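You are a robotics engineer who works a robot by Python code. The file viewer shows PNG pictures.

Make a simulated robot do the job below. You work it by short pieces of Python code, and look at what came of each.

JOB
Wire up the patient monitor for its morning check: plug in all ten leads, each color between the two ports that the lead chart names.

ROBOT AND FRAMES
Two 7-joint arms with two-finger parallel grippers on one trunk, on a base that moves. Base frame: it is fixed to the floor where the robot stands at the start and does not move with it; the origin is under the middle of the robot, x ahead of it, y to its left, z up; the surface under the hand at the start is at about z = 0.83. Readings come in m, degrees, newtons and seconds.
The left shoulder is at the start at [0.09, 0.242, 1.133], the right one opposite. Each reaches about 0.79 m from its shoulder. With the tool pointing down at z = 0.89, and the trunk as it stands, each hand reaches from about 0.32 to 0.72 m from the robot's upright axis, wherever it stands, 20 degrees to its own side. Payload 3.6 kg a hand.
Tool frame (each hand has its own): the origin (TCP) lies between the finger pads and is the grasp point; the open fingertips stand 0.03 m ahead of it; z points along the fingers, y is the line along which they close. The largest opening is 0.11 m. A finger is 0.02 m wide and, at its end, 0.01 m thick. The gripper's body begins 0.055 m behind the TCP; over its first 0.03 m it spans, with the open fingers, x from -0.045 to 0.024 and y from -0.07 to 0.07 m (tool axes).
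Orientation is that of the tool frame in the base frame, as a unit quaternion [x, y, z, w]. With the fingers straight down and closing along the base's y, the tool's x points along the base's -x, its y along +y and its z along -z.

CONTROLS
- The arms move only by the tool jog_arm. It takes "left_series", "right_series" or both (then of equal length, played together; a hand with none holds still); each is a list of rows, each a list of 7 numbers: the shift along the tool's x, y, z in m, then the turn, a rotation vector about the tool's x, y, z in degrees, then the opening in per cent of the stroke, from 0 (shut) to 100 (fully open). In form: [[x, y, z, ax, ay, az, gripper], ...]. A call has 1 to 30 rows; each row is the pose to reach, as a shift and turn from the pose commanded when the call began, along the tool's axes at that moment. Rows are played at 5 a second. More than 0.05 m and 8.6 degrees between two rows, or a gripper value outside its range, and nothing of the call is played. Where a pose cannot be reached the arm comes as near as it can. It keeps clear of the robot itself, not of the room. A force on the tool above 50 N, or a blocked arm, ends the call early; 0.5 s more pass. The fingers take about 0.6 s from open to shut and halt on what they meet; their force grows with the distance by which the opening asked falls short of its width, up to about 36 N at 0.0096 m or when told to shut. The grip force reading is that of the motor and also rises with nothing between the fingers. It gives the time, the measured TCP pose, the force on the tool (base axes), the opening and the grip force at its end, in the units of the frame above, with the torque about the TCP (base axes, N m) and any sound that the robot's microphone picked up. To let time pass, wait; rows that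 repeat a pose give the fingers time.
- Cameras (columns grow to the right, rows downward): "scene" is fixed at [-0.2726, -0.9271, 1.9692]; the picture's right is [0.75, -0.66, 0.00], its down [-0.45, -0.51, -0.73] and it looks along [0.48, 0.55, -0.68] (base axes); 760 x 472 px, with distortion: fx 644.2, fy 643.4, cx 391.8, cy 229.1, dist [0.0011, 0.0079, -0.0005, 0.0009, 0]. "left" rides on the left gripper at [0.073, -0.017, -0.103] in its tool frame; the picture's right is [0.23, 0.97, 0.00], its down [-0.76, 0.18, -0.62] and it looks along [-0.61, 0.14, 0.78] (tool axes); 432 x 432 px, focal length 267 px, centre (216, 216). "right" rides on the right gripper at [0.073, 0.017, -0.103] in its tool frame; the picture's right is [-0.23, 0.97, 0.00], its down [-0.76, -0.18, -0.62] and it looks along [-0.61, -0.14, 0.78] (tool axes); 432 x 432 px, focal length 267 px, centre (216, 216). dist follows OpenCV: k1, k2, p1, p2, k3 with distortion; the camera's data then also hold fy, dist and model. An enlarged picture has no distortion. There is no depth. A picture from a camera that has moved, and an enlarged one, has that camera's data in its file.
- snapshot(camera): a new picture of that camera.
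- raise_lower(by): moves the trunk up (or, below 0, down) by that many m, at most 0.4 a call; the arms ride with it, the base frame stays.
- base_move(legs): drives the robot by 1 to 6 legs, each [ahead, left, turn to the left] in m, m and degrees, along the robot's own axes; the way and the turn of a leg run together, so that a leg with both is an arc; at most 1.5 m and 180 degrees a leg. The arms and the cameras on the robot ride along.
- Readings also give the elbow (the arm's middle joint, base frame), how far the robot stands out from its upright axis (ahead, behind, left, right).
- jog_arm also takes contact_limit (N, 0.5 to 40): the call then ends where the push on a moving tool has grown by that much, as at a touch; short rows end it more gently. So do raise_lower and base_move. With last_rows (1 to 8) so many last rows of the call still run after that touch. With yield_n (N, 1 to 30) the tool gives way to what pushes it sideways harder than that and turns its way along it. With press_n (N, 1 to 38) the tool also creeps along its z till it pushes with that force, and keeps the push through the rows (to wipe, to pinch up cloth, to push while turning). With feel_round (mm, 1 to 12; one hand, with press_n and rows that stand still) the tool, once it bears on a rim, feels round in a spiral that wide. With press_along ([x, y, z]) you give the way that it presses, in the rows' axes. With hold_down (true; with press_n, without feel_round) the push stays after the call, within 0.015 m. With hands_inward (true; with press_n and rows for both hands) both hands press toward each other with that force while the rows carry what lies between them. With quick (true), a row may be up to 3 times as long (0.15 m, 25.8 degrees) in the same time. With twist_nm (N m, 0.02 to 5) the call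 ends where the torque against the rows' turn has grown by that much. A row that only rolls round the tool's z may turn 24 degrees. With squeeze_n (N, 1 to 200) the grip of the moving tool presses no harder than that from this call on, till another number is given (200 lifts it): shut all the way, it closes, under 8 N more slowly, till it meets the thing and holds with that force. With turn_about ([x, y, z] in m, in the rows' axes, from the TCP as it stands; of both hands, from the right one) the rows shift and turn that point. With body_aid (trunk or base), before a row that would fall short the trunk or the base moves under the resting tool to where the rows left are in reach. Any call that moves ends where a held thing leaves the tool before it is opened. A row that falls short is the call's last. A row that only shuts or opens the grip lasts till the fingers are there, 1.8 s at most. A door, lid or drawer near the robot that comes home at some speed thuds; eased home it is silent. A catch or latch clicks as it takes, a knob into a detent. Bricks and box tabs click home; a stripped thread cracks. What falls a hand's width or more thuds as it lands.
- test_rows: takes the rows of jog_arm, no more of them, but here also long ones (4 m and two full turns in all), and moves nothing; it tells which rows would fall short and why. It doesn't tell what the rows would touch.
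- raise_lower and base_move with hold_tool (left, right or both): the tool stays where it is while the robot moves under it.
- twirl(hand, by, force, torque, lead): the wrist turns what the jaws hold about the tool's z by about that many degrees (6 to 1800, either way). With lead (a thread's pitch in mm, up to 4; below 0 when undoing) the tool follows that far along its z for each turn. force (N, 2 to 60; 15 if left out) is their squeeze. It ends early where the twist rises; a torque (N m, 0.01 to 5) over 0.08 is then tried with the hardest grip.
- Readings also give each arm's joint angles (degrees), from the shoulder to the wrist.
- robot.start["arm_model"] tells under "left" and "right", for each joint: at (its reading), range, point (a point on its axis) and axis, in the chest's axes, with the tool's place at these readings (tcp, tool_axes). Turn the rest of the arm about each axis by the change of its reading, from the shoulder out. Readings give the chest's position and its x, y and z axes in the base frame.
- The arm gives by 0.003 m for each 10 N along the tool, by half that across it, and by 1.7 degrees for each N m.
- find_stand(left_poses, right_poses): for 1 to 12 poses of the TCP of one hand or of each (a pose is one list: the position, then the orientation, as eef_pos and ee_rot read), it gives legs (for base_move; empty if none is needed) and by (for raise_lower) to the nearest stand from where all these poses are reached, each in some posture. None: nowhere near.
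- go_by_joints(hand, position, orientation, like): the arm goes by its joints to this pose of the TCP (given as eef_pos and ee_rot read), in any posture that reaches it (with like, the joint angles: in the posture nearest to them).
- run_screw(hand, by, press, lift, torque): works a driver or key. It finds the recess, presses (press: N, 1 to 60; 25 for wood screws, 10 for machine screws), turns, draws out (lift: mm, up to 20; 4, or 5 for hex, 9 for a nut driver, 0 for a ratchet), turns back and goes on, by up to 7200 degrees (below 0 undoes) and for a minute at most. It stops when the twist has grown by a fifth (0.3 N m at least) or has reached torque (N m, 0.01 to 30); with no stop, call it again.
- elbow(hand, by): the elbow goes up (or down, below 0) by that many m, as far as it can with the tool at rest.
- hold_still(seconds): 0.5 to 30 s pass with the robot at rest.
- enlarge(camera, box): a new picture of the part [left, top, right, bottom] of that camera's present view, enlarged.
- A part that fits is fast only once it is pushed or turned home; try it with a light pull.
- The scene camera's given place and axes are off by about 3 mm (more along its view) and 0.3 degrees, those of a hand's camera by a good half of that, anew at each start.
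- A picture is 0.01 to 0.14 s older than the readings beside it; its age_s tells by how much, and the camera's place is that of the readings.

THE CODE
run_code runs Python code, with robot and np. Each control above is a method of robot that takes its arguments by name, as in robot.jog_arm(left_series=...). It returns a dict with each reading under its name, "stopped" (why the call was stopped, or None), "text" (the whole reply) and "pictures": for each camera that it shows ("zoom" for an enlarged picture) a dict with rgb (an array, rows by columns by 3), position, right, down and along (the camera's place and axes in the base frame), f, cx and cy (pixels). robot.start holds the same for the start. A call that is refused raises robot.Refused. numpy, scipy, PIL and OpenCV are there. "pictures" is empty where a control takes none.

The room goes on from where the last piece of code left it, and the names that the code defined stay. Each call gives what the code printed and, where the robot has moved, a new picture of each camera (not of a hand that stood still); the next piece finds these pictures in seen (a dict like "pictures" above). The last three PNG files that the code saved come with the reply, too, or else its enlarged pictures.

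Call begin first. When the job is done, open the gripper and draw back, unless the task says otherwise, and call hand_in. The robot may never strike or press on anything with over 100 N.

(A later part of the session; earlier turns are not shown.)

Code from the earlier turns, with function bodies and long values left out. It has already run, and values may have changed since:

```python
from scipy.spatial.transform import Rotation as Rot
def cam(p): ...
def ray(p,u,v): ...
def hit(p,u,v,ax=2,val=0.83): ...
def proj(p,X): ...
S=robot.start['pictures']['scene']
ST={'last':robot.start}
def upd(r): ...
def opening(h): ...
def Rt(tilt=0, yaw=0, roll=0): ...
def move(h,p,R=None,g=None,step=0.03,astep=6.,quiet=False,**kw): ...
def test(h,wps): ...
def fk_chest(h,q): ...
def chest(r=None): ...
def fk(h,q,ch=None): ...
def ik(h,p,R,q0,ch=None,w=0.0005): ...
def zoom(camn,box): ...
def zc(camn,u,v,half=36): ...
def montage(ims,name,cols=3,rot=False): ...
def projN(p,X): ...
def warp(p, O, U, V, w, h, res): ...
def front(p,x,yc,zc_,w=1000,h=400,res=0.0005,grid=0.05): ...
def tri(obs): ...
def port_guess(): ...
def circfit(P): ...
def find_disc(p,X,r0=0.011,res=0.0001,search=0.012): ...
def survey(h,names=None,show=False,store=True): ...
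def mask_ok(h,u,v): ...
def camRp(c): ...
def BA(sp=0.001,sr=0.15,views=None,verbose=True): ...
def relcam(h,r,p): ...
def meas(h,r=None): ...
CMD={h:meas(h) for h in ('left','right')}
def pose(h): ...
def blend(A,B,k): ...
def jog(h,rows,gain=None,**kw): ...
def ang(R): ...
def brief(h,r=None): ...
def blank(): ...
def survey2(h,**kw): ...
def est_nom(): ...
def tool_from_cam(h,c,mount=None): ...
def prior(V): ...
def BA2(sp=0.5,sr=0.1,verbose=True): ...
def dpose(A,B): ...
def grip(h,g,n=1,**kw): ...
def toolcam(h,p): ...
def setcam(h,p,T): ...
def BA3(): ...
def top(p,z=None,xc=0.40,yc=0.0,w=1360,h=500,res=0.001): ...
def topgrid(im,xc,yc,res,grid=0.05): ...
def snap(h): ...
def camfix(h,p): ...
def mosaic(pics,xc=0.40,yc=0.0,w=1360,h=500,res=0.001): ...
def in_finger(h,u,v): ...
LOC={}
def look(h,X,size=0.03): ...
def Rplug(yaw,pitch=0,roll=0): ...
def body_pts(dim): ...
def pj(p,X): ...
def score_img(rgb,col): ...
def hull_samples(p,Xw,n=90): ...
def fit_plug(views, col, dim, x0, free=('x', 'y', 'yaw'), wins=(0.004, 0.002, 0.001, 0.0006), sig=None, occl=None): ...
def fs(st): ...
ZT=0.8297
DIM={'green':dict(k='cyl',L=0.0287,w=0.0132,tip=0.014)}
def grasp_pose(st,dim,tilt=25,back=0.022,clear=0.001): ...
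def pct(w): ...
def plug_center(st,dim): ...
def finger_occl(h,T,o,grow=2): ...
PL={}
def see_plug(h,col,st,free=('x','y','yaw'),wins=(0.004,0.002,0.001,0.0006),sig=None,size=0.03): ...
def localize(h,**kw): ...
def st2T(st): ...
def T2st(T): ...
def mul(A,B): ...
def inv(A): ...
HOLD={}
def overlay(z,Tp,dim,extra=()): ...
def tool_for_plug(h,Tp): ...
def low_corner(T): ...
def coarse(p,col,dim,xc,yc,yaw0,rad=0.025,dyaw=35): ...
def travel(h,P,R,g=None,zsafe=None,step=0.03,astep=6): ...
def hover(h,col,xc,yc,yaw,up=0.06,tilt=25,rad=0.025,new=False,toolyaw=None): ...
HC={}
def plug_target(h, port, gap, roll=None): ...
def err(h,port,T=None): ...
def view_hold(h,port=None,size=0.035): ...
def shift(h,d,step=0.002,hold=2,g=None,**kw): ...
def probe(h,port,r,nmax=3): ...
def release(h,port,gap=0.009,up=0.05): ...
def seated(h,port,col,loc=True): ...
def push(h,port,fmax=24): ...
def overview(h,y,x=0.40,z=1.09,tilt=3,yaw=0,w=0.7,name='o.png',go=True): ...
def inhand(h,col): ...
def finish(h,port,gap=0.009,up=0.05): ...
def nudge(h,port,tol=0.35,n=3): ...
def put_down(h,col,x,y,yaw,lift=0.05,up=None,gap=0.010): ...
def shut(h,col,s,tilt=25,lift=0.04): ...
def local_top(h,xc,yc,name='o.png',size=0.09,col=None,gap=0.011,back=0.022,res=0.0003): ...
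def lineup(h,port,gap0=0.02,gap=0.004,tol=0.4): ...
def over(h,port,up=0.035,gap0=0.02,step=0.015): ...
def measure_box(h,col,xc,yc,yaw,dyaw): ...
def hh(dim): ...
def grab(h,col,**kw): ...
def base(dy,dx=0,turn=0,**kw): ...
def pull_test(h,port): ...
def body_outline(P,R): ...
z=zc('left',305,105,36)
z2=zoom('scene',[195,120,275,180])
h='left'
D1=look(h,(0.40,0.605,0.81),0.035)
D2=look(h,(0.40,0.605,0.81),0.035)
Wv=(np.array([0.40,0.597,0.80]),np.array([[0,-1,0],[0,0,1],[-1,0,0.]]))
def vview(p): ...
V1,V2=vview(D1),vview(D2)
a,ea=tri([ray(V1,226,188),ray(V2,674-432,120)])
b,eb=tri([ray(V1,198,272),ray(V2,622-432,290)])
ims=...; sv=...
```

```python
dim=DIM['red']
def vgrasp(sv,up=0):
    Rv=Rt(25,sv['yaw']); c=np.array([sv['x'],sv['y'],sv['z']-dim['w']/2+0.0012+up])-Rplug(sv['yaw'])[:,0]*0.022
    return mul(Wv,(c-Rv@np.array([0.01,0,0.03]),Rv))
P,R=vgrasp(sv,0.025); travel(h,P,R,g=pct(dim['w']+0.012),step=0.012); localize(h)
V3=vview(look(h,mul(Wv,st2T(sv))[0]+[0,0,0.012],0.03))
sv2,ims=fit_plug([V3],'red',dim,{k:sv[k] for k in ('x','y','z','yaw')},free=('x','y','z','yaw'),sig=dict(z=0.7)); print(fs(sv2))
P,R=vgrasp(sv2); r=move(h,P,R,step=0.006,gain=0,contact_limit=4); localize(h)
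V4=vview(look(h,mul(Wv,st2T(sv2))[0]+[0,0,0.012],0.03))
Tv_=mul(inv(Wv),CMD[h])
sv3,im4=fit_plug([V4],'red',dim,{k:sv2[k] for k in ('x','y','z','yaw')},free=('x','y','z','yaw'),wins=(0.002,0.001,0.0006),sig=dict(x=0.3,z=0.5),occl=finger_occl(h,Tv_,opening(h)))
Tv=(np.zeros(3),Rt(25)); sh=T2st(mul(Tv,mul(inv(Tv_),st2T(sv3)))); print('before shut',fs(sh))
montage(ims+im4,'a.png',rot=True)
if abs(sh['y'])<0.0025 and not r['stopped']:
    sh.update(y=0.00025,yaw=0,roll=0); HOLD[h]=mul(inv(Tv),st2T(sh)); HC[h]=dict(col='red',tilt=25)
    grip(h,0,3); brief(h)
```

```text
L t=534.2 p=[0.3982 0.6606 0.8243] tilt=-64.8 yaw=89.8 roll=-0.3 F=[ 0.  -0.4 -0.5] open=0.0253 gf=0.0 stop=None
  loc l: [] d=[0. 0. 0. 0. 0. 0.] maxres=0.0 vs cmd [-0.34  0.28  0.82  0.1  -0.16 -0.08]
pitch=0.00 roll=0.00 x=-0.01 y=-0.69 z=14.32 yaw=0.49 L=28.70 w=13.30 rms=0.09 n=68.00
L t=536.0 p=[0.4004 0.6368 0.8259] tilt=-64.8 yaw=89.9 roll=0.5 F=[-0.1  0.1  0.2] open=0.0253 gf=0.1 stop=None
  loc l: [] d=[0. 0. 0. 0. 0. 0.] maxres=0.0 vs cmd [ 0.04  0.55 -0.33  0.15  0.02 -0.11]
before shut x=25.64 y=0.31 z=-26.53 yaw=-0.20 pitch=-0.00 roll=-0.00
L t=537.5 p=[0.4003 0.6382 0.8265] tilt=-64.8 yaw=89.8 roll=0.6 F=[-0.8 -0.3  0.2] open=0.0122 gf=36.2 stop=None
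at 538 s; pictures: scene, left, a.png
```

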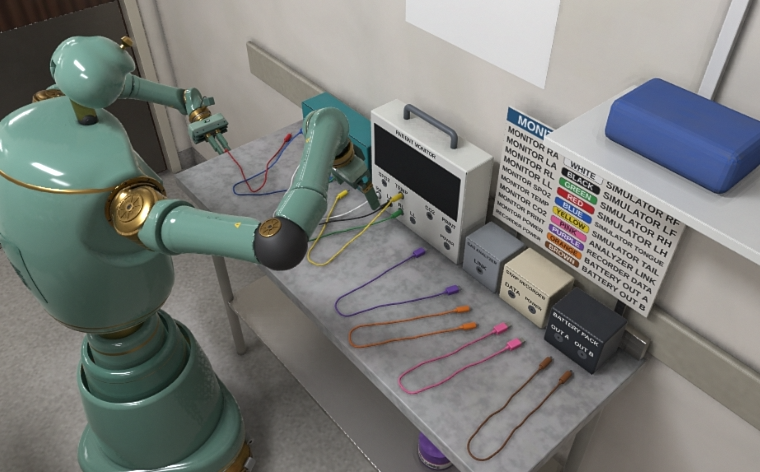

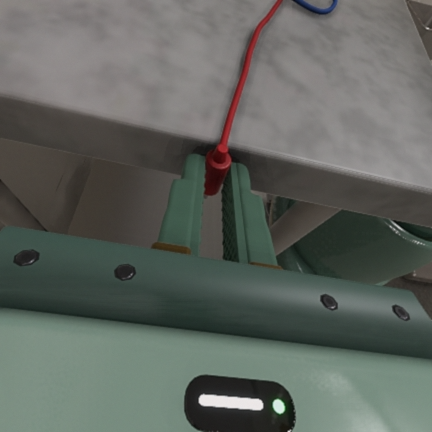

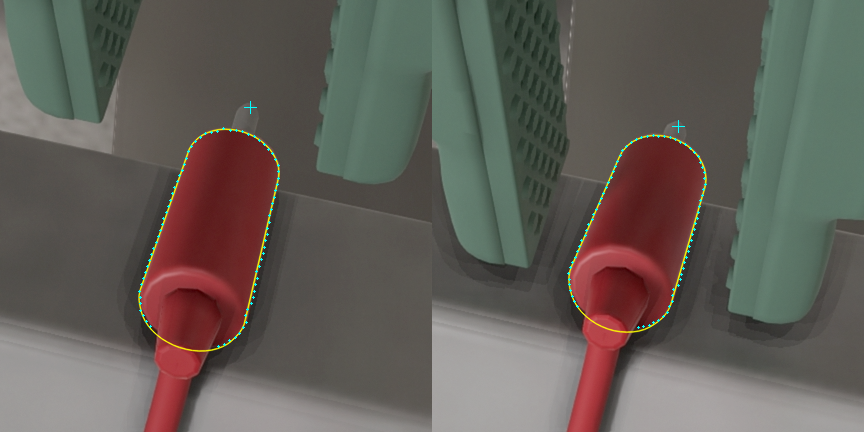

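```python
p0,R_=CMD['left']
move('left',p0+[0,0.008,0.0],R_,step=0.004,quiet=True); move('left',p0+[0,0.008,0.05],R_,step=0.01)
move('left',p0+[0,0.0,0.07],Rt(-45,90),step=0.01,astep=3)
localize('left'); im=inhand('left','red'); montage([im],'a.png',rot=True)
def qp(P,R): return [float(x) for x in P]+[float(x) for x in Rot.from_matrix(R).as_quat()]
P,R=grasp_pose(dict(x=0.592,y=0.545,yaw=32),DIM['red'])
r=robot.find_stand(left_poses=[qp(*CMD['left'])],right_poses=[qp(P,R),qp(P+[0,0,0.07],R),qp((0.565,0.198,0.895),Rt(25)),qp((0.56,0.422,0.95),Rt(25))]); print(r['text'])
```

```text
L t=540.1 p=[0.399  0.6449 0.8749] tilt=-64.6 yaw=89.9 roll=0.5 F=[-0.3 -0.1  0. ] open=0.0122 gf=36.0 stop=None
L t=542.0 p=[0.4015 0.6374 0.8954] tilt=-44.9 yaw=90.3 roll=-0.1 F=[ 0.3 -0.3  0.8] open=0.0122 gf=35.8 stop=None
  loc l: [] d=[0. 0. 0. 0. 0. 0.] maxres=0.0 vs cmd [ 1.56  0.63  0.03 -0.   -0.12  0.31]
  in hand pitch=-0.06 roll=0.00 x=27.81 y=0.20 z=-28.29 yaw=-0.06 L=28.70 w=13.30 rms=0.01 n=36.00
legs: [[0.075, 0.15, 0.0]]
by: -0.1
at 543 s; pictures: scene, left, a.png
```

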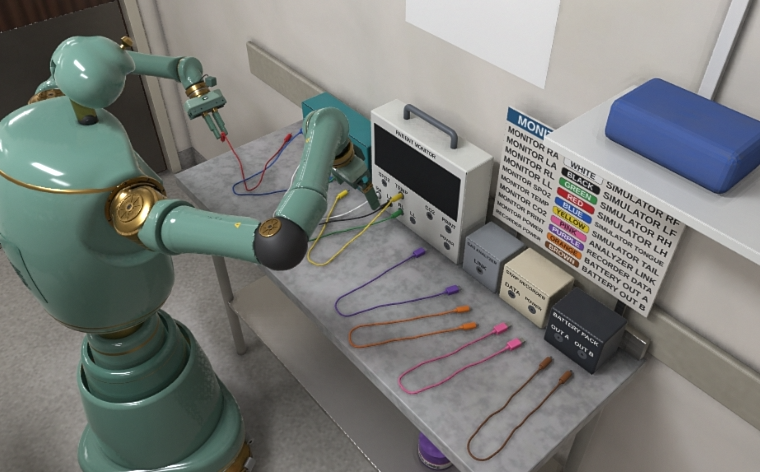

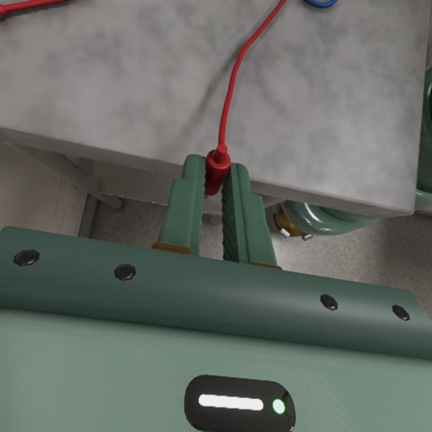

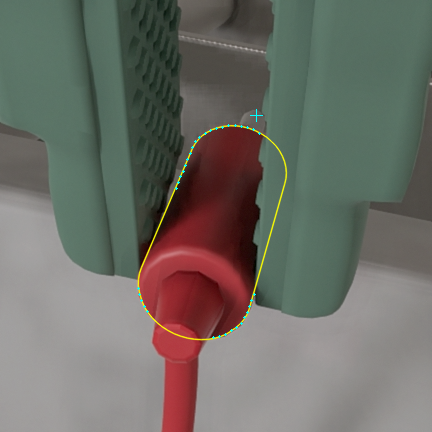

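```python
c0,C0=chest(); print(c0,ST['last']['robot x, y, heading'],ST['last']['stands out'])
qR=np.array([99,20,-104,103,-152,89,-115.]); qL=np.array(ST['last']['left_joint angles'])
for dy in (0.15,0.2,0.25):
    ch=(c0+[0.0,dy,0],C0); print('dy',dy)
    for nm,(p,R_) in dict(Rr=(P,R),Rr_up=(P+[0,0,0.07],R),LH=((0.565,0.198,0.895),Rt(25)),TONG=((0.56,0.422,0.95),Rt(25)),P2=((0.40,0.47,0.862),Rt(25,15))).items():
        q,e=ik('right',np.array(p),R_,qR,ch); print(' ',nm,q.round(0),round(e,2))
    q,e=ik('left',*CMD['left'],qL,ch); print('  left',q.round(0),round(e,2))
```

```text
[-0.0343  0.3198  1.1512] [-0.1014, 0.3191, 0.1] [0.558, 0.293, 0.58, 0.593]
dy 0.15
  Rr [  99.  -10. -122.   41.  -90.   51. -172.] 0.7
  Rr_up [ 107.   -7. -119.   47.  -90.   57. -172.] 0.71
  LH [  95.   40.  -96.   77. -129.   71. -156.] 0.0
  TONG [ 101.   11.  -95.   67. -134.   85. -144.] 0.0
  P2 [  95.   16. -105.  103. -149.   83. -122.] 0.0
  left [  96.   54. -106.   98.  -65.   53.  -83.] 0.0
dy 0.2
  Rr [ 102.   -2. -122.   50.  -90.   49. -172.] 0.21
  Rr_up [ 110.    1. -120.   56.  -90.   55. -172.] 0.35
  LH [  94.   45.  -95.   75. -125.   69. -163.] 0.0
  TONG [ 101.   19.  -96.   73. -134.   84. -145.] 0.0
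  P2 [  96.   24. -106.  109. -149.   81. -123.] 0.0
  left [  97.   48. -106.  100.  -68.   47.  -73.] 0.0
dy 0.25
  Rr [ 104.    6. -123.   58.  -90.   47. -172.] 0.11
  Rr_up [ 112.    9. -121.   64.  -90.   53. -172.] 0.36
  LH [  93.   48.  -93.   71. -122.   68. -171.] 0.0
  TONG [ 101.   26.  -96.   78. -132.   82. -148.] 0.0
  P2 [  96.   33. -107.  114. -149.   78. -125.] 0.0
  left [  97.   40. -107.   99.  -70.   42.  -64.] 0.0
at 543 s; pictures: none, as the robot has not moved
```

```python
b0=np.array([-0.1014,0.3191,0])
for dy,tn in ((0.17,12),(0.17,20),(0.2,15),(0.14,20)):
    Z=Rot.from_euler('z',tn,degrees=True).as_matrix(); ch=(b0+[0,dy,0]+Z@(c0-b0),Z@C0); print('dy',dy,tn)
    for nm,(p,R_) in dict(Rr=(P,R),Rr_up=(P+[0,0,0.07],R),LH=((0.565,0.198,0.895),Rt(25)),TONG=((0.56,0.422,0.95),Rt(25)),P2=((0.40,0.47,0.862),Rt(25,15))).items():
        q,e=ik('right',np.array(p),R_,qR,ch); print(' ',nm,q.round(0),round(e,2))
    q,e=ik('left',*CMD['left'],qL,ch); print('  left',q.round(0),round(e,2))
```

```text
dy 0.17 12
  Rr [  91.   20.  -95.   68. -128.   67. -164.] 0.0
  Rr_up [  97.   22.  -93.   72. -126.   75. -166.] 0.0
  LH [  97.   64. -101.   90. -128.   68. -153.] 0.0
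  TONG [ 103.   35.  -99.   88. -136.   87. -136.] 0.0
  P2 [  97.   35. -108.  118. -154.   86. -115.] 0.0
  left [  95.   31. -104.   84.  -64.   57.  -85.] 0.0
dy 0.17 20
  Rr [  92.   34.  -98.   81. -130.   67. -156.] 0.0
  Rr_up [  99.   36.  -96.   84. -128.   75. -160.] 0.0
  LH [  99.   78. -103.   97. -129.   67. -151.] 0.0
  TONG [ 105.   49. -101.   98. -138.   88. -132.] 0.0
  P2 [  97.   47. -110.  126. -157.   88. -111.] 0.0
  left [  94.   17. -103.   73.  -63.   63.  -92.] 0.0
dy 0.2 15
  Rr [  92.   30.  -97.   77. -128.   66. -161.] 0.0
  Rr_up [  98.   32.  -95.   81. -126.   74. -164.] 0.0
  LH [  98.   72. -101.   91. -126.   66. -156.] 0.0
  TONG [ 104.   45. -100.   94. -136.   86. -136.] 0.0
  P2 [  97.   45. -110.  125. -156.   85. -115.] 0.0
  left [  95.   22. -104.   80.  -64.   56.  -83.] 0.0
dy 0.14 20
  Rr [  92.   29.  -97.   76. -130.   68. -156.] 0.0
  Rr_up [  99.   31.  -95.   80. -128.   76. -159.] 0.0
  LH [  99.   75. -103.   99. -132.   69. -147.] 0.0
  TONG [ 105.   44. -101.   95. -138.   89. -130.] 0.0
  P2 [  97.   41. -109.  123. -157.   89. -110.] 0.0
  left [  94.   20. -103.   72.  -63.   66.  -96.] 0.0
at 543 s; pictures: none, as the robot has not moved
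```

```python
r=upd(robot.base_move(legs=[[0,0.17,0],[0,0,16]],hold_tool='left')); print(r['stopped'],r['robot x, y, heading']); upd(robot.hold_still(seconds=0.5))
for k in ('left','right'): CMD[k]=meas(k); brief(k)
travel('right',(0.52,0.47,1.06),Rt(25,20))
print(test('right',[(P+[0,0,0.07],R),(P,R)]))
```

```text
None [-0.096, 0.4896, 15.8]
L t=549.4 p=[0.4016 0.6376 0.8952] tilt=-45.1 yaw=90.2 roll=-0.1 F=[0.5 0.1 0.7] open=0.0122 gf=36.0 stop=None
R t=549.4 p=[0.4771 0.2882 1.0801] tilt=19.9 yaw=16.0 roll=-0.0 F=[-0.1 -0.1 -0.1] open=0.1099 gf=0.1 stop=None
R t=551.3 p=[0.5195 0.4709 1.059 ] tilt=25.0 yaw=20.1 roll=-0.2 F=[0.  0.7 0.1] open=0.1099 gf=0.0 stop=None
every row is in reach
at 551 s; pictures: scene, right
```

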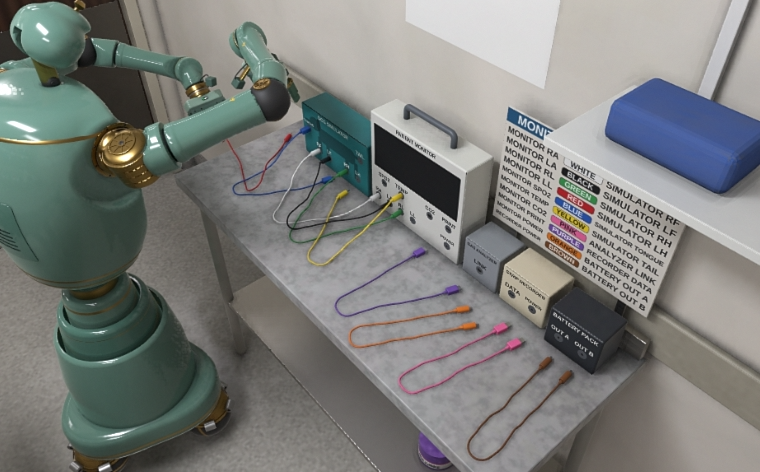

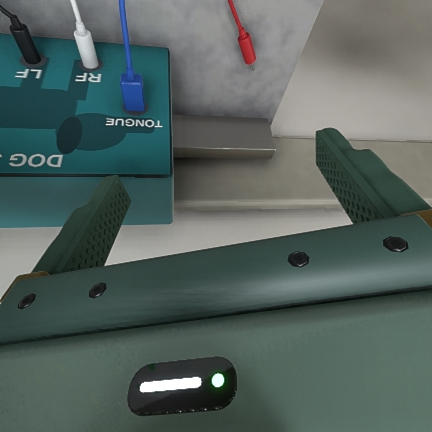

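```python
h='right'
localize(h)
z=look(h,(0.58,0.537,0.836),0.04); s=coarse(z,'red',DIM['red'],0.58,0.537,30,0.02); s,im,_=see_plug(h,'red',s)
P,R=grasp_pose(s,DIM['red']); lat=Rplug(s['yaw'])[:,1]
print(body_outline(P,R))
pc=LOC[h]['pic']; print('sim corner',hit(pc,170,47,2,ZT),hit(pc,171,175,0,0.5842))
travel(h,(0.545,0.545,1.0),R,g=pct(0.04)); travel(h,P+lat*0.012+[0,0,0.06],R,step=0.015); localize(h)
s,im,_=see_plug(h,'red',s); PL[h]=s
montage([im],'a.png',rot=True)
```

```text
loc r: ['TONGUE', 'RF', 'LF'] d=[-0.32  1.6   0.4  -0.02 -0.01  0.03] maxres=1.2 vs cmd [ 0.21  1.76 -0.   -0.02 -0.09  0.15]
  plug red pitch=0.00 roll=0.00 x=588.27 y=543.28 z=836.35 yaw=29.97 L=28.70 w=13.30 rms=0.04 n=81.00
[[0.6162 0.4786 0.931 ]
 [0.5463 0.5999 0.931 ]
 [0.5621 0.4474 0.9018]
 [0.4921 0.5687 0.9018]
 [0.6053 0.4723 0.9582]
 [0.5353 0.5936 0.9582]
 [0.5511 0.441  0.929 ]
 [0.4811 0.5623 0.929 ]]
sim corner [0.5853 0.454  0.8297] [0.5842 0.4516 0.9985]
R t=553.0 p=[0.5451 0.5431 1.0002] tilt=24.7 yaw=29.5 roll=-0.1 F=[ 0.6 -0.2 -0.2] open=0.0398 gf=0.2 stop=None
R t=555.2 p=[0.5605 0.5405 0.9216] tilt=25.3 yaw=30.1 roll=0.1 F=[-0.1  1.   0.4] open=0.0398 gf=0.1 stop=None
  loc r: [] d=[0. 0. 0. 0. 0. 0.] maxres=0.0 vs cmd [ 0.5  -0.22 -0.2   0.18 -0.05  0.12]
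  plug red pitch=0.00 roll=0.00 x=588.03 y=541.76 z=836.35 yaw=29.89 L=28.70 w=13.30 rms=0.03 n=81.00
at 556 s; pictures: scene, right, a.png
```

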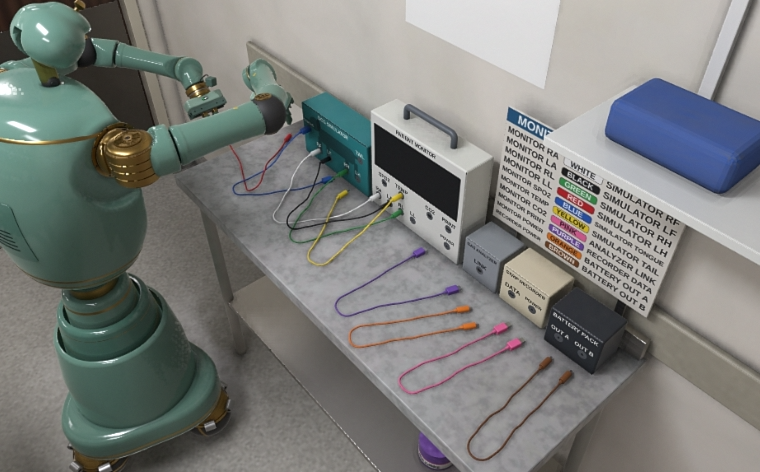

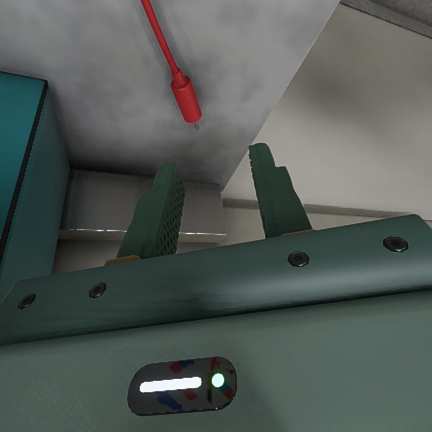

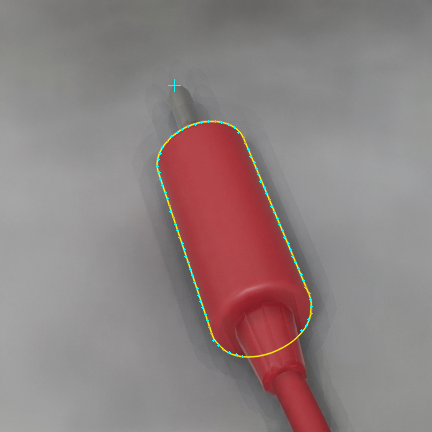

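```python
dim=DIM['red']
P,R=grasp_pose(s,dim,25,0.022,0.0015); P=P+lat*0.004
r=move(h,P+[0,0,0.05],R,g=pct(dim['w']+0.017),step=0.008,gain=0,contact_limit=5,quiet=True)
r=move(h,P,R,step=0.008,gain=0,contact_limit=5)
if not r['stopped'] and np.linalg.norm(r[h+'_force'])<3:
    localize(h); s3,im1,_=see_plug(h,'red',s,free=('x','y','z','yaw'),wins=(0.002,0.001,0.0006),sig=dict(x=0.15,z=0.5))
    Tv=(np.zeros(3),Rt(25)); sv=T2st(mul(Tv,mul(inv(CMD[h]),st2T(s3)))); print('  before shut',fs(sv))
    sv.update(y=-0.00025,yaw=0,roll=0); HOLD[h]=mul(inv(Tv),st2T(sv)); HC[h]=dict(col='red',tilt=25)
    jog(h,[[0,0,0,0,0,0,g] for g in (23.,19.,15.,0.,0.,0.)],gain=0); brief(h)
    move(h,P+lat*0.005+[-0.005,0,0.02],R,step=0.008,gain=0); move(h,P+lat*0.01+[-0.03,0,0.07],R,step=0.012); localize(h); im2=inhand(h,'red')
    montage([im1,im2],'a.png',rot=True)
```

```text
R t=559.0 p=[0.5631 0.5325 0.8628] tilt=25.2 yaw=30.1 roll=0.2 F=[ 0.4 -0.4 -0.6] open=0.0307 gf=0.0 stop=None
  loc r: [] d=[0. 0. 0. 0. 0. 0.] maxres=0.0 vs cmd [-0.16  0.21  0.54  0.26 -0.02  0.17]
  plug red pitch=0.00 roll=0.00 x=588.97 y=542.08 z=834.84 yaw=29.87 L=28.70 w=13.30 rms=0.06 n=79.00
  before shut x=26.60 y=-4.19 z=-27.78 yaw=-0.01 pitch=-0.00 roll=-0.00
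R t=561.3 p=[0.5634 0.5324 0.8632] tilt=25.0 yaw=29.6 roll=0.3 F=[ 0.   0.8 -0.1] open=0.0122 gf=36.3 stop=None
R t=562.3 p=[0.5555 0.5366 0.8848] tilt=25.0 yaw=29.6 roll=0.3 F=[ 0.4  0.7 -0.4] open=0.0122 gf=35.5 stop=None
R t=563.7 p=[0.5282 0.5403 0.9326] tilt=25.0 yaw=29.6 roll=0.3 F=[ 0.6 -0.2 -0.5] open=0.0122 gf=35.7 stop=None
  loc r: [] d=[0. 0. 0. 0. 0. 0.] maxres=0.0 vs cmd [ 0.5  -0.46 -0.35  0.22  0.13 -0.16]
  in hand pitch=-0.12 roll=0.00 x=26.55 y=-0.60 z=-27.84 yaw=-0.88 L=28.70 w=13.30 rms=0.05 n=32.00
at 564 s; pictures: scene, right, a.png
```

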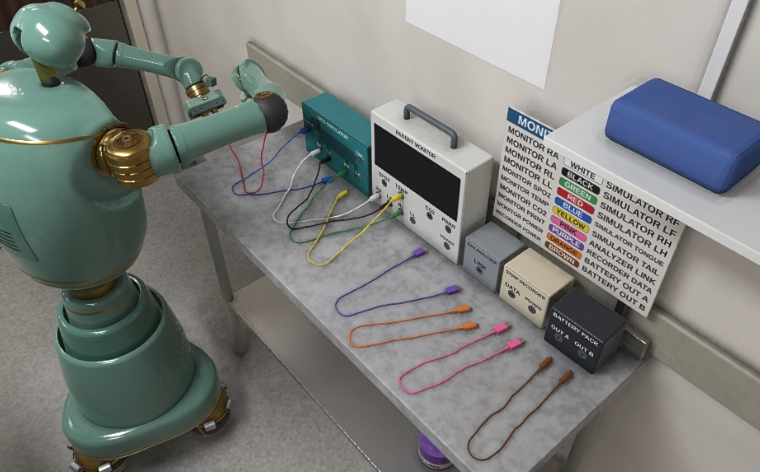

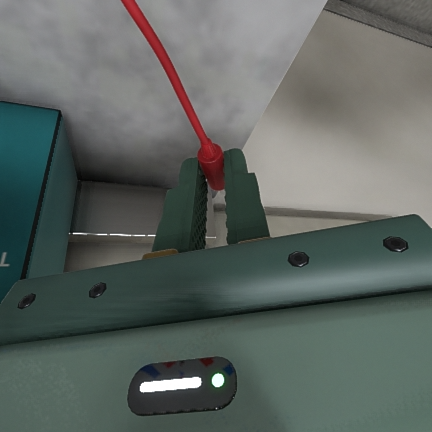

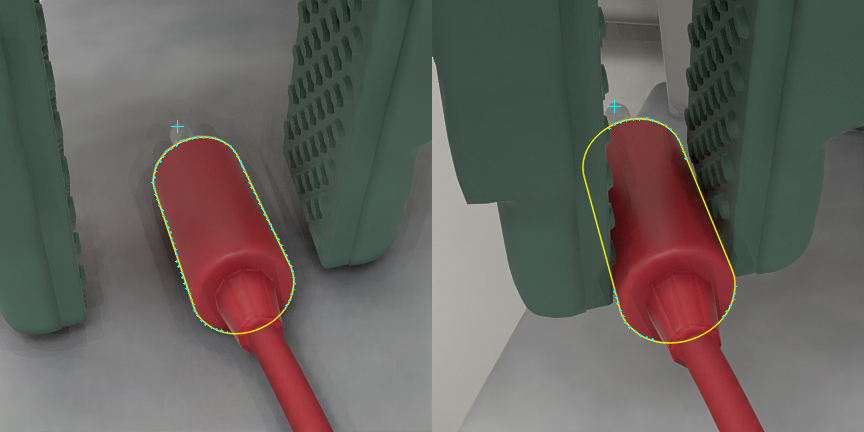

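```python
travel('right',(0.49,0.50,1.01),Rt(25,15),step=0.012,astep=3)
travel('right',(0.48,0.36,1.01),Rt(25,8),step=0.012,astep=3)
move('left',(0.42,0.595,0.90),Rt(-30,90),step=0.01,astep=3)
travel('right',(0.49,0.23,0.97),Rt(25,3),step=0.012,astep=3)
z=zoom('scene',[200,110,420,270]); montage([z],'a.png')
```

```text
R t=566.1 p=[0.4895 0.4999 1.0106] tilt=25.2 yaw=15.2 roll=0.1 F=[0.  0.6 0.3] open=0.0122 gf=36.4 stop=None
R t=569.0 p=[0.4783 0.3592 1.011 ] tilt=25.1 yaw=8.1 roll=0.1 F=[-0.1  0.6  0.6] open=0.0122 gf=35.7 stop=None
L t=570.7 p=[0.4201 0.5946 0.9011] tilt=-29.9 yaw=90.1 roll=0.1 F=[-1.3 -0.6  0. ] open=0.0122 gf=35.4 stop=None
R t=573.8 p=[0.4903 0.2292 0.9707] tilt=24.7 yaw=2.9 roll=-0.3 F=[-0.9  0.4 -0.3] open=0.0122 gf=36.0 stop=None
at 574 s; pictures: scene, right, left, a.png
```

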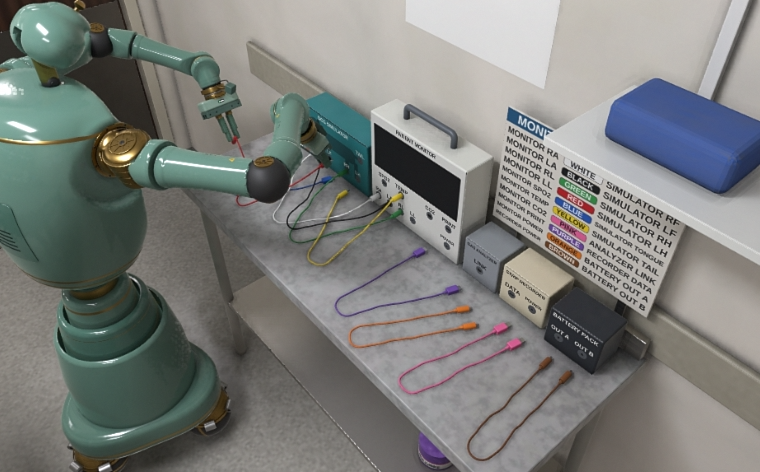

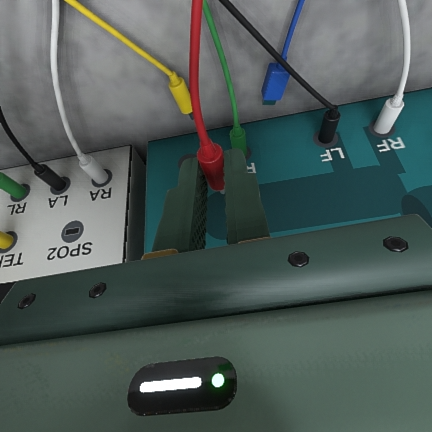

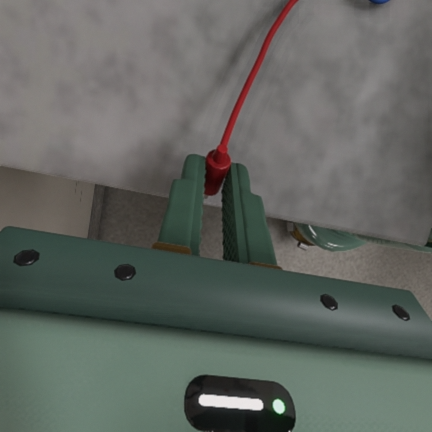

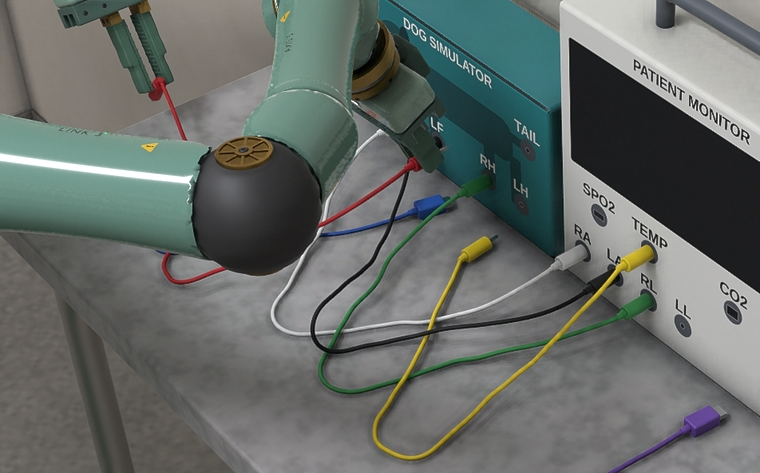

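```python
h='right'
localize(h); z=look(h,(0.535,0.2,0.836),0.04); sYl=coarse(z,'yellow',DIM['yellow'],0.535,0.2,10,0.02); sYl,imY,_=see_plug(h,'yellow',sYl)
over(h,'LH',up=0.03)
ims2=lineup(h,'LH')
montage([imY]+ims2,'a.png',rot=True,cols=4)
```

```text
loc r: ['SPO2', 'LF', 'RA', 'RF', 'LA'] d=[-0.48  0.63  0.44 -0.02 -0.02  0.08] maxres=0.8 vs cmd [-0.06  0.93  1.57 -0.23  0.12  0.04]
  plug yellow pitch=0.00 roll=0.00 x=548.85 y=208.14 z=836.47 yaw=6.28 L=28.66 w=13.55 rms=0.02 n=58.00
R t=575.6 p=[0.523  0.1991 0.9262] tilt=25.5 yaw=0.9 roll=0.2 F=[-0.1  0.1  0.1] open=0.0122 gf=35.7 stop=None
R t=576.5 p=[0.5232 0.1988 0.8965] tilt=25.5 yaw=0.9 roll=0.2 F=[-0.6 -0.2 -0.1] open=0.0122 gf=35.8 stop=None
  loc r: ['RH', 'RA', 'LA'] d=[ 0.2   1.04  0.67 -0.07 -0.02  0.05] maxres=0.6 vs cmd [ 0.36  0.86 -0.06  0.16 -0.34 -0.01]
  in hand pitch=-0.02 roll=0.00 x=26.35 y=-0.57 z=-27.64 yaw=-0.89 L=28.70 w=13.30 rms=0.05 n=32.00
  err [-19.67   0.95   0.41  -0.02   0.43   0.16]
  loc r: ['RH', 'RA', 'LA'] d=[-0.3   0.92 -0.   -0.02  0.    0.02] maxres=0.3 vs cmd [ 0.64 -0.09 -0.99  0.05  0.34 -0.07]
  err [-3.52 -0.11 -1.23 -0.07 -0.34  0.05]
  loc r: ['RH', 'RA', 'LA'] d=[-0.32  0.53  0.18 -0.04  0.    0.01] maxres=0.3 vs cmd [ 0.52 -0.16  0.57  0.02  0.02  0.02]
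  err [-3.01 -0.17  0.19 -0.05 -0.36  0.07]
R t=579.5 p=[0.5397 0.1973 0.8969] tilt=24.7 yaw=0.8 roll=0.1 F=[ 0.4 -0.9  0.3] open=0.0122 gf=35.6 stop=None
at 580 s; pictures: scene, right, a.png
```

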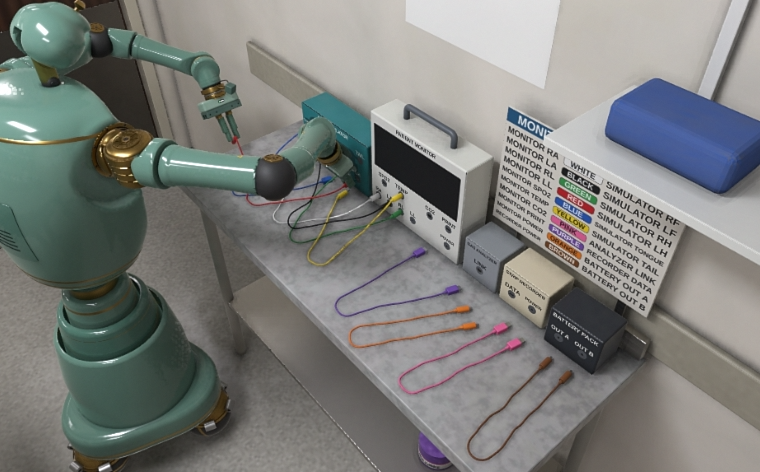

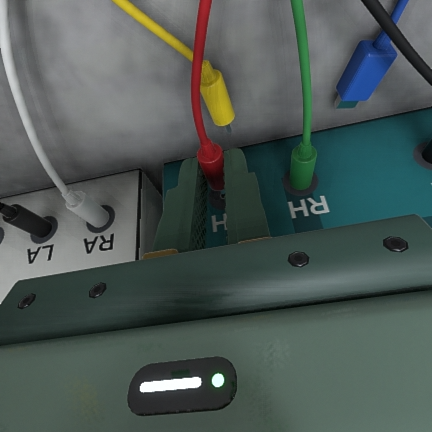

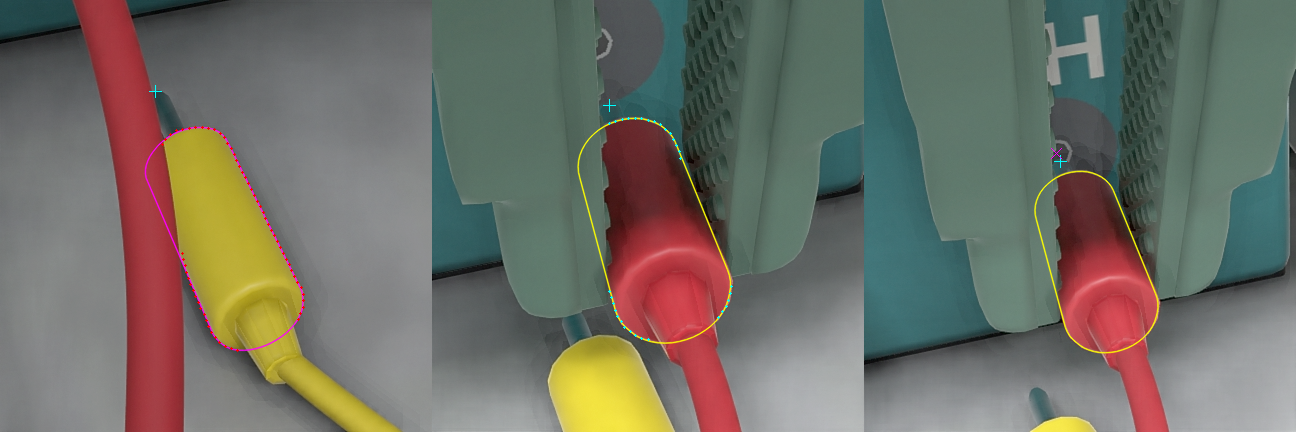

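```python
ok=finish('right','LH')
if ok:
    travel('right',(0.50,0.20,0.95),Rt(15,0),g=pct(0.03)); localize('right'); local_top('right',0.51,0.20,size=0.08)
```

```text
F [-1.0, -2.0, -0.3] cmd 4.0 true [ 3.24 -0.13 -0.07 -0.12 -0.41  0.04] 3 None
  F [-3.3, 0.1, 0.5] cmd 7.0 true [ 4.93 -0.17 -0.15 -0.08 -0.45  0.07] 3 None
  F [-2.8, 0.7, -0.4] cmd 10.0 true [ 7.91 -0.16 -0.09 -0.06 -0.59  0.11] 3 None
  F [-6.8, 0.4, -0.7] cmd 12.0 true [ 9.03 -0.14 -0.2  -0.17 -0.83  0.07] 3 None
  F [-8.5, 0.2, -0.7] cmd 14.0 true [ 9.86 -0.14 -0.25 -0.16 -0.94  0.06] 3 None
  F [-10.2, -0.9, -0.1] cmd 16.0 true [10.24 -0.18 -0.11 -0.16 -1.01  0.07] 3 None
  > heard: snap
  F [-8.7, -0.7, -0.1] cmd 18.0 true [13.42 -0.15 -0.17 -0.19 -0.92  0.02] 3 None
  F [-10.4, -1.4, -1.0] cmd 20.0 true [14.81 -0.15 -0.18 -0.15 -1.04  0.08] 3 None
  F [-13.1, 0.5, -0.3] cmd 22.0 true [14.9  -0.1  -0.21 -0.1  -1.23  0.08] 3 None
depth 14.9 F 13.1 snap True
  F [2.9, -0.7, -2.2] cmd 15.2 true [14.92 -0.13 -0.09 -0.18 -0.28 -0.06] 3 None
  F [6.2, -1.2, -1.7] cmd 13.2 true [14.97 -0.11 -0.07 -0.08  0.03 -0.02] 3 None
  F [-8.3, -0.9, -0.8] cmd 19.7 true [14.98 -0.13 -0.17 -0.16 -0.79  0.02] 3 None
  F [-1.0, -2.0, -0.3] cmd 15.7 true [14.9  -0.11 -0.05 -0.13 -0.39 -0.01] 3 None
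pull ok True
R t=595.2 p=[0.5587 0.1985 0.8974] tilt=24.7 yaw=0.6 roll=0.1 F=[-0.6  1.1  0. ] open=0.0222 gf=0.0 stop=None
R t=597.3 p=[0.539  0.1979 0.9479] tilt=24.7 yaw=0.6 roll=0.1 F=[ 0.   0.  -0.9] open=0.0222 gf=0.0 stop=None
  loc r: ['TAIL', 'SPO2', 'LH', 'RH', 'RA'] d=[-1.44  0.78  0.18 -0.14 -0.02  0.24] maxres=1.7 vs cmd [-1.6   0.17  0.02 -0.1   0.01  0.01]
  seated LH red front-port mm [0.95 0.01 0.  ] pitch=0.62 roll=0.00 x=584.59 y=198.38 z=869.41 yaw=0.58 L=28.70 w=13.30 rms=0.12 n=79.00
R t=598.7 p=[0.5014 0.1984 0.9479] tilt=15.1 yaw=0.1 roll=-0.0 F=[0.2 0.4 0.5] open=0.0303 gf=0.1 stop=None
  loc r: ['LH', 'LF', 'LA', 'RL'] d=[-1.14  1.44  1.24 -0.02 -0.    0.07] maxres=2.1 vs cmd [-0.2   0.42  0.28 -0.04  0.14  0.12]
at 599 s; pictures: scene, right, a.png, o.png
```

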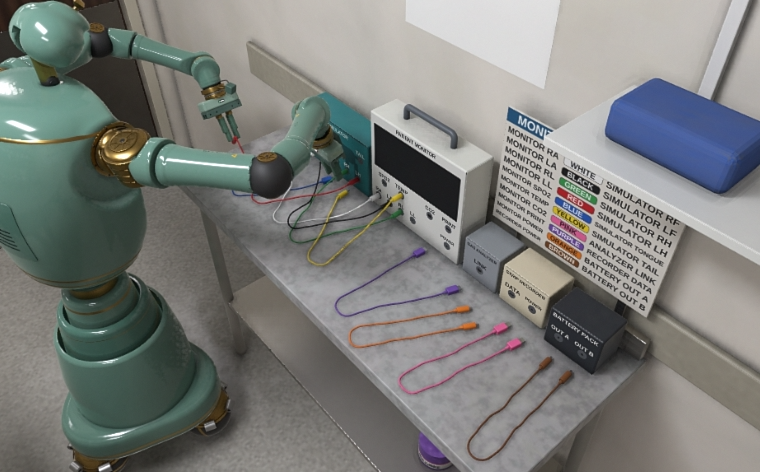

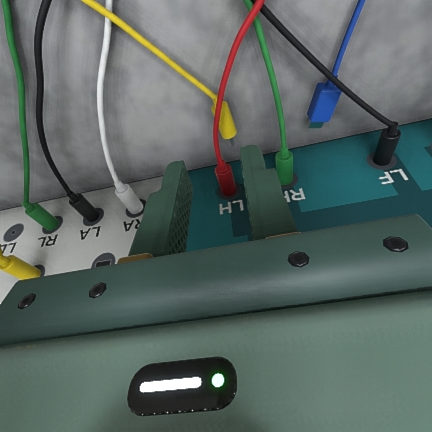

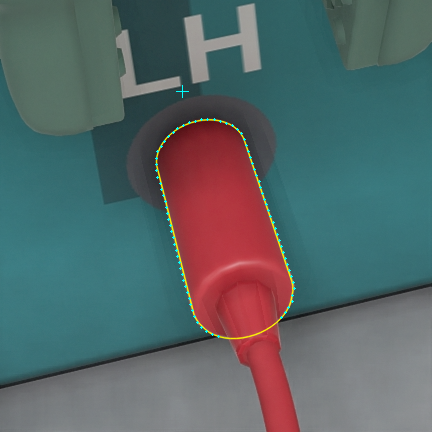

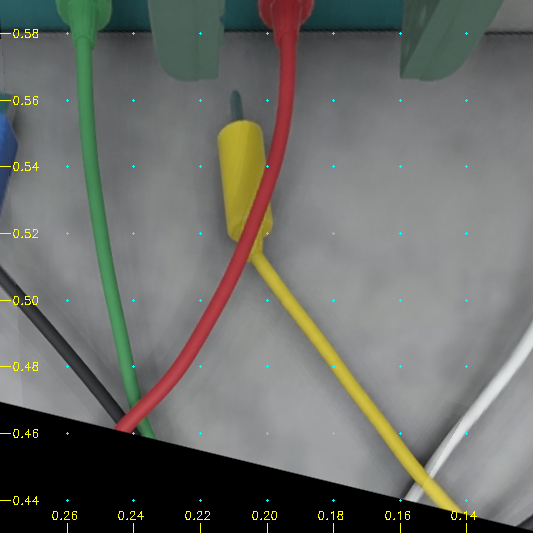

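```python
h='right'; dim=DIM['yellow']
def at_corner(c,R): return np.asarray(c,float)-R@np.array([0.01,0,0.03])
R=Rt(25,6.3); g=pct(dim['w']+0.009)
travel(h,at_corner((0.515,0.165,0.895),R),R,g=g,step=0.015); localize(h)
s,im0,_=see_plug(h,'yellow',sYl); PL[h]=s
move(h,at_corner((0.515,0.165,0.848),R),R,step=0.008,gain=0,contact_limit=4)
P,R=grasp_pose(s,dim,25,0.024,0.0013); c=P+R@np.array([0.01,0,0.03]); print(c)
r=move(h,at_corner((c[0]-0.010,c[1]-0.001,0.848),R),R,step=0.005,gain=0,contact_limit=4)
localize(h); s2,im1,_=see_plug(h,'yellow',s)
montage([im0,im1],'a.png',rot=True)
z=zoom('scene',[300,150,390,220]); montage([z],'b.png')
```

```text
R t=600.3 p=[0.5117 0.1636 0.9243] tilt=25.4 yaw=6.1 roll=0.1 F=[ 0.6 -0.7  0.4] open=0.0223 gf=0.2 stop=None
  loc r: ['RH', 'LA', 'RL'] d=[-0.23  0.62  0.91 -0.07 -0.02  0.08] maxres=0.6 vs cmd [-0.25  0.42  0.25  0.01 -0.36 -0.05]
  plug yellow pitch=0.00 roll=0.00 x=548.57 y=208.25 z=836.47 yaw=6.47 L=28.66 w=13.55 rms=0.05 n=62.00
R t=603.1 p=[0.5114 0.1641 0.8776] tilt=24.8 yaw=6.1 roll=0.1 F=[-0.6 -0.2  0.6] open=0.0223 gf=0.1 stop=None
[0.5247 0.2055 0.831 ]
R t=605.1 p=[0.5116 0.2023 0.8796] tilt=24.8 yaw=6.0 roll=-0.0 F=[ 0.5 -0.5  1. ] open=0.0222 gf=0.0 stop=None
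  loc r: [] d=[0. 0. 0. 0. 0. 0.] maxres=0.0 vs cmd [ 0.28 -1.3   0.13  0.08  0.33 -0.31]
  plug yellow pitch=0.00 roll=0.00 x=548.01 y=208.60 z=836.47 yaw=6.32 L=28.66 w=13.55 rms=0.12 n=63.00
at 606 s; pictures: scene, right, a.png, b.png
```

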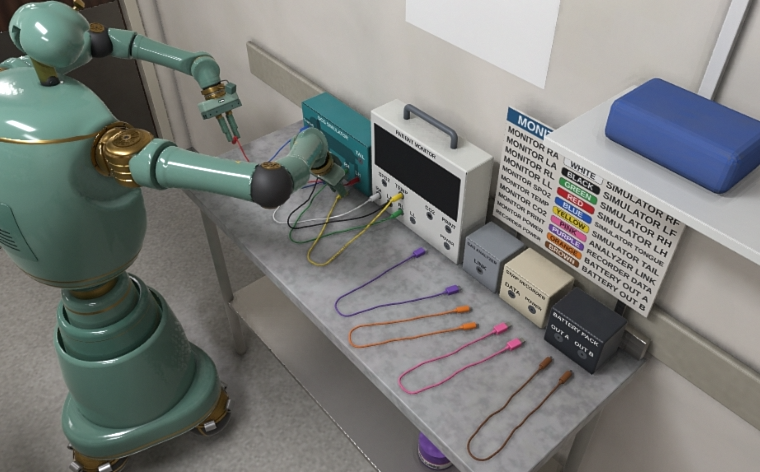

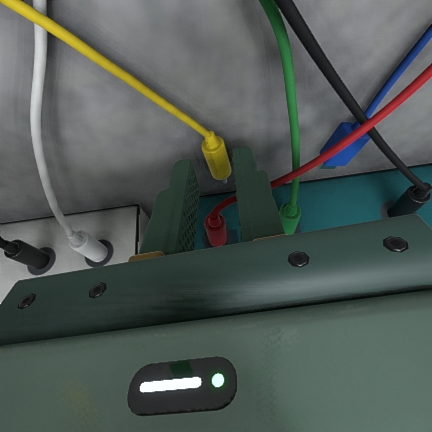

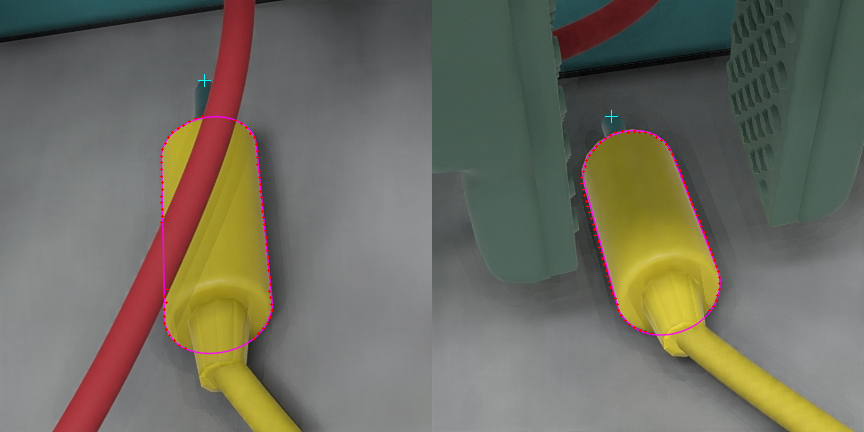

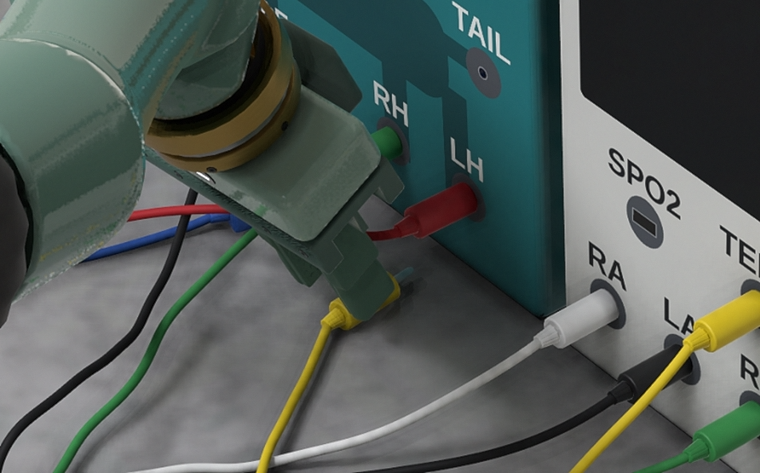

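```python
s.update(y=s['y']+0.0005)
P,R=grasp_pose(s,dim,25,0.024,0.0013)
r=move(h,P,R,step=0.005,gain=0,contact_limit=5)
if not r['stopped']:
    ims=shut(h,'yellow',s,25,lift=0.006)
    move(h,CMD[h][0]+[-0.012,-0.045,0.004],R,step=0.008)
    move(h,CMD[h][0]+[0,0,0.06],R,step=0.012); localize(h); ims.append(inhand(h,'yellow'))
    P,R=tool_for_plug(h,plug_target(h,'TAIL',0.03)); travel(h,(P[0],0.165,P[2]),R,step=0.012)
    ims+=lineup(h,'TAIL')
    montage(ims[:1]+ims[2:],'a.png',rot=True,cols=4)
```

```text
R t=606.9 p=[0.5218 0.204  0.8628] tilt=24.8 yaw=6.1 roll=0.1 F=[-1.4 -1.   0.4] open=0.0222 gf=0.0 stop=None
  loc r: [] d=[0. 0. 0. 0. 0. 0.] maxres=0.0 vs cmd [ 0.17 -0.68  0.36  0.13  0.34 -0.28]
  plug yellow pitch=0.00 roll=0.00 x=547.41 y=210.27 z=837.38 yaw=6.89 L=28.66 w=13.55 rms=0.12 n=70.00
  before shut x=26.63 y=1.64 z=-25.04 yaw=0.42 pitch=-0.00 roll=-0.00
R t=608.6 p=[0.5221 0.204  0.8631] tilt=24.6 yaw=6.1 roll=0.1 F=[-1.7  0.5  0.7] open=0.0122 gf=36.0 stop=None
R t=609.2 p=[0.5218 0.205  0.8674] tilt=24.6 yaw=6.1 roll=0.1 F=[-0.6  0.6 -0.2] open=0.0122 gf=36.6 stop=None
  loc r: [] d=[0. 0. 0. 0. 0. 0.] maxres=0.0 vs cmd [ 1.11 -0.6  -0.55  0.1   0.41 -0.3 ]
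  in hand pitch=-0.35 roll=0.00 x=26.66 y=-0.10 z=-25.13 yaw=-0.28 L=28.66 w=13.55 rms=0.07 n=26.00
R t=611.2 p=[0.5096 0.1607 0.872 ] tilt=24.8 yaw=6.1 roll=0.1 F=[ 0.6 -0.3 -0.8] open=0.0122 gf=35.6 stop=None
R t=612.8 p=[0.5108 0.1585 0.932 ] tilt=24.7 yaw=6.6 roll=0.3 F=[ 0.9  1.2 -0.4] open=0.0122 gf=35.7 stop=None
  loc r: ['RA', 'RH', 'LA', 'RL'] d=[-0.56  1.07  0.93 -0.13 -0.01  0.12] maxres=1.0 vs cmd [-0.1   0.3   0.53  0.03  0.32  0.25]
  in hand pitch=-0.20 roll=0.00 x=26.65 y=-0.10 z=-24.99 yaw=-0.14 L=28.66 w=13.55 rms=0.05 n=26.00
R t=614.9 p=[0.5125 0.1634 0.9642] tilt=25.4 yaw=-0.3 roll=-0.2 F=[-0.6 -0.1 -0.5] open=0.0122 gf=35.9 stop=None
R t=615.7 p=[0.5238 0.1842 0.9634] tilt=25.4 yaw=-0.1 roll=-0.1 F=[0.1 0.7 0.3] open=0.0122 gf=36.2 stop=None
  loc r: ['SPO2', 'LH', 'RH', 'RA', 'LF'] d=[-0.11  0.64  0.61 -0.1   0.01  0.12] maxres=2.2 vs cmd [-0.41  0.96  0.21 -0.19 -0.31 -0.11]
  in hand pitch=-0.28 roll=0.00 x=26.72 y=-0.03 z=-24.97 yaw=-0.06 L=28.66 w=13.55 rms=0.06 n=26.00
  err [-20.21   0.88   0.44  -0.03   0.23  -0.19]
  loc r: ['SPO2', 'LH', 'RH', 'RA', 'LF'] d=[-0.74 -0.12  0.48 -0.07  0.03  0.09] maxres=2.4 vs cmd [ 0.27 -0.77  0.25  0.13  0.19 -0.02]
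  err [-3.81 -0.73  0.11 -0.02 -0.19  0.13]
  loc r: ['SPO2', 'LH', 'RH', 'RA', 'LF'] d=[ 0.1   1.26  0.8  -0.04  0.01  0.14] maxres=2.4 vs cmd [-0.19  0.23 -0.   -0.   -0.02 -0.01]
  err [-3.99  0.    0.04 -0.03 -0.18  0.13]
R t=619.1 p=[0.5385 0.1845 0.9638] tilt=25.1 yaw=-0.1 roll=0.1 F=[-0.3  0.3 -0.5] open=0.0122 gf=36.1 stop=None
at 619 s; pictures: scene, right, a.png
```

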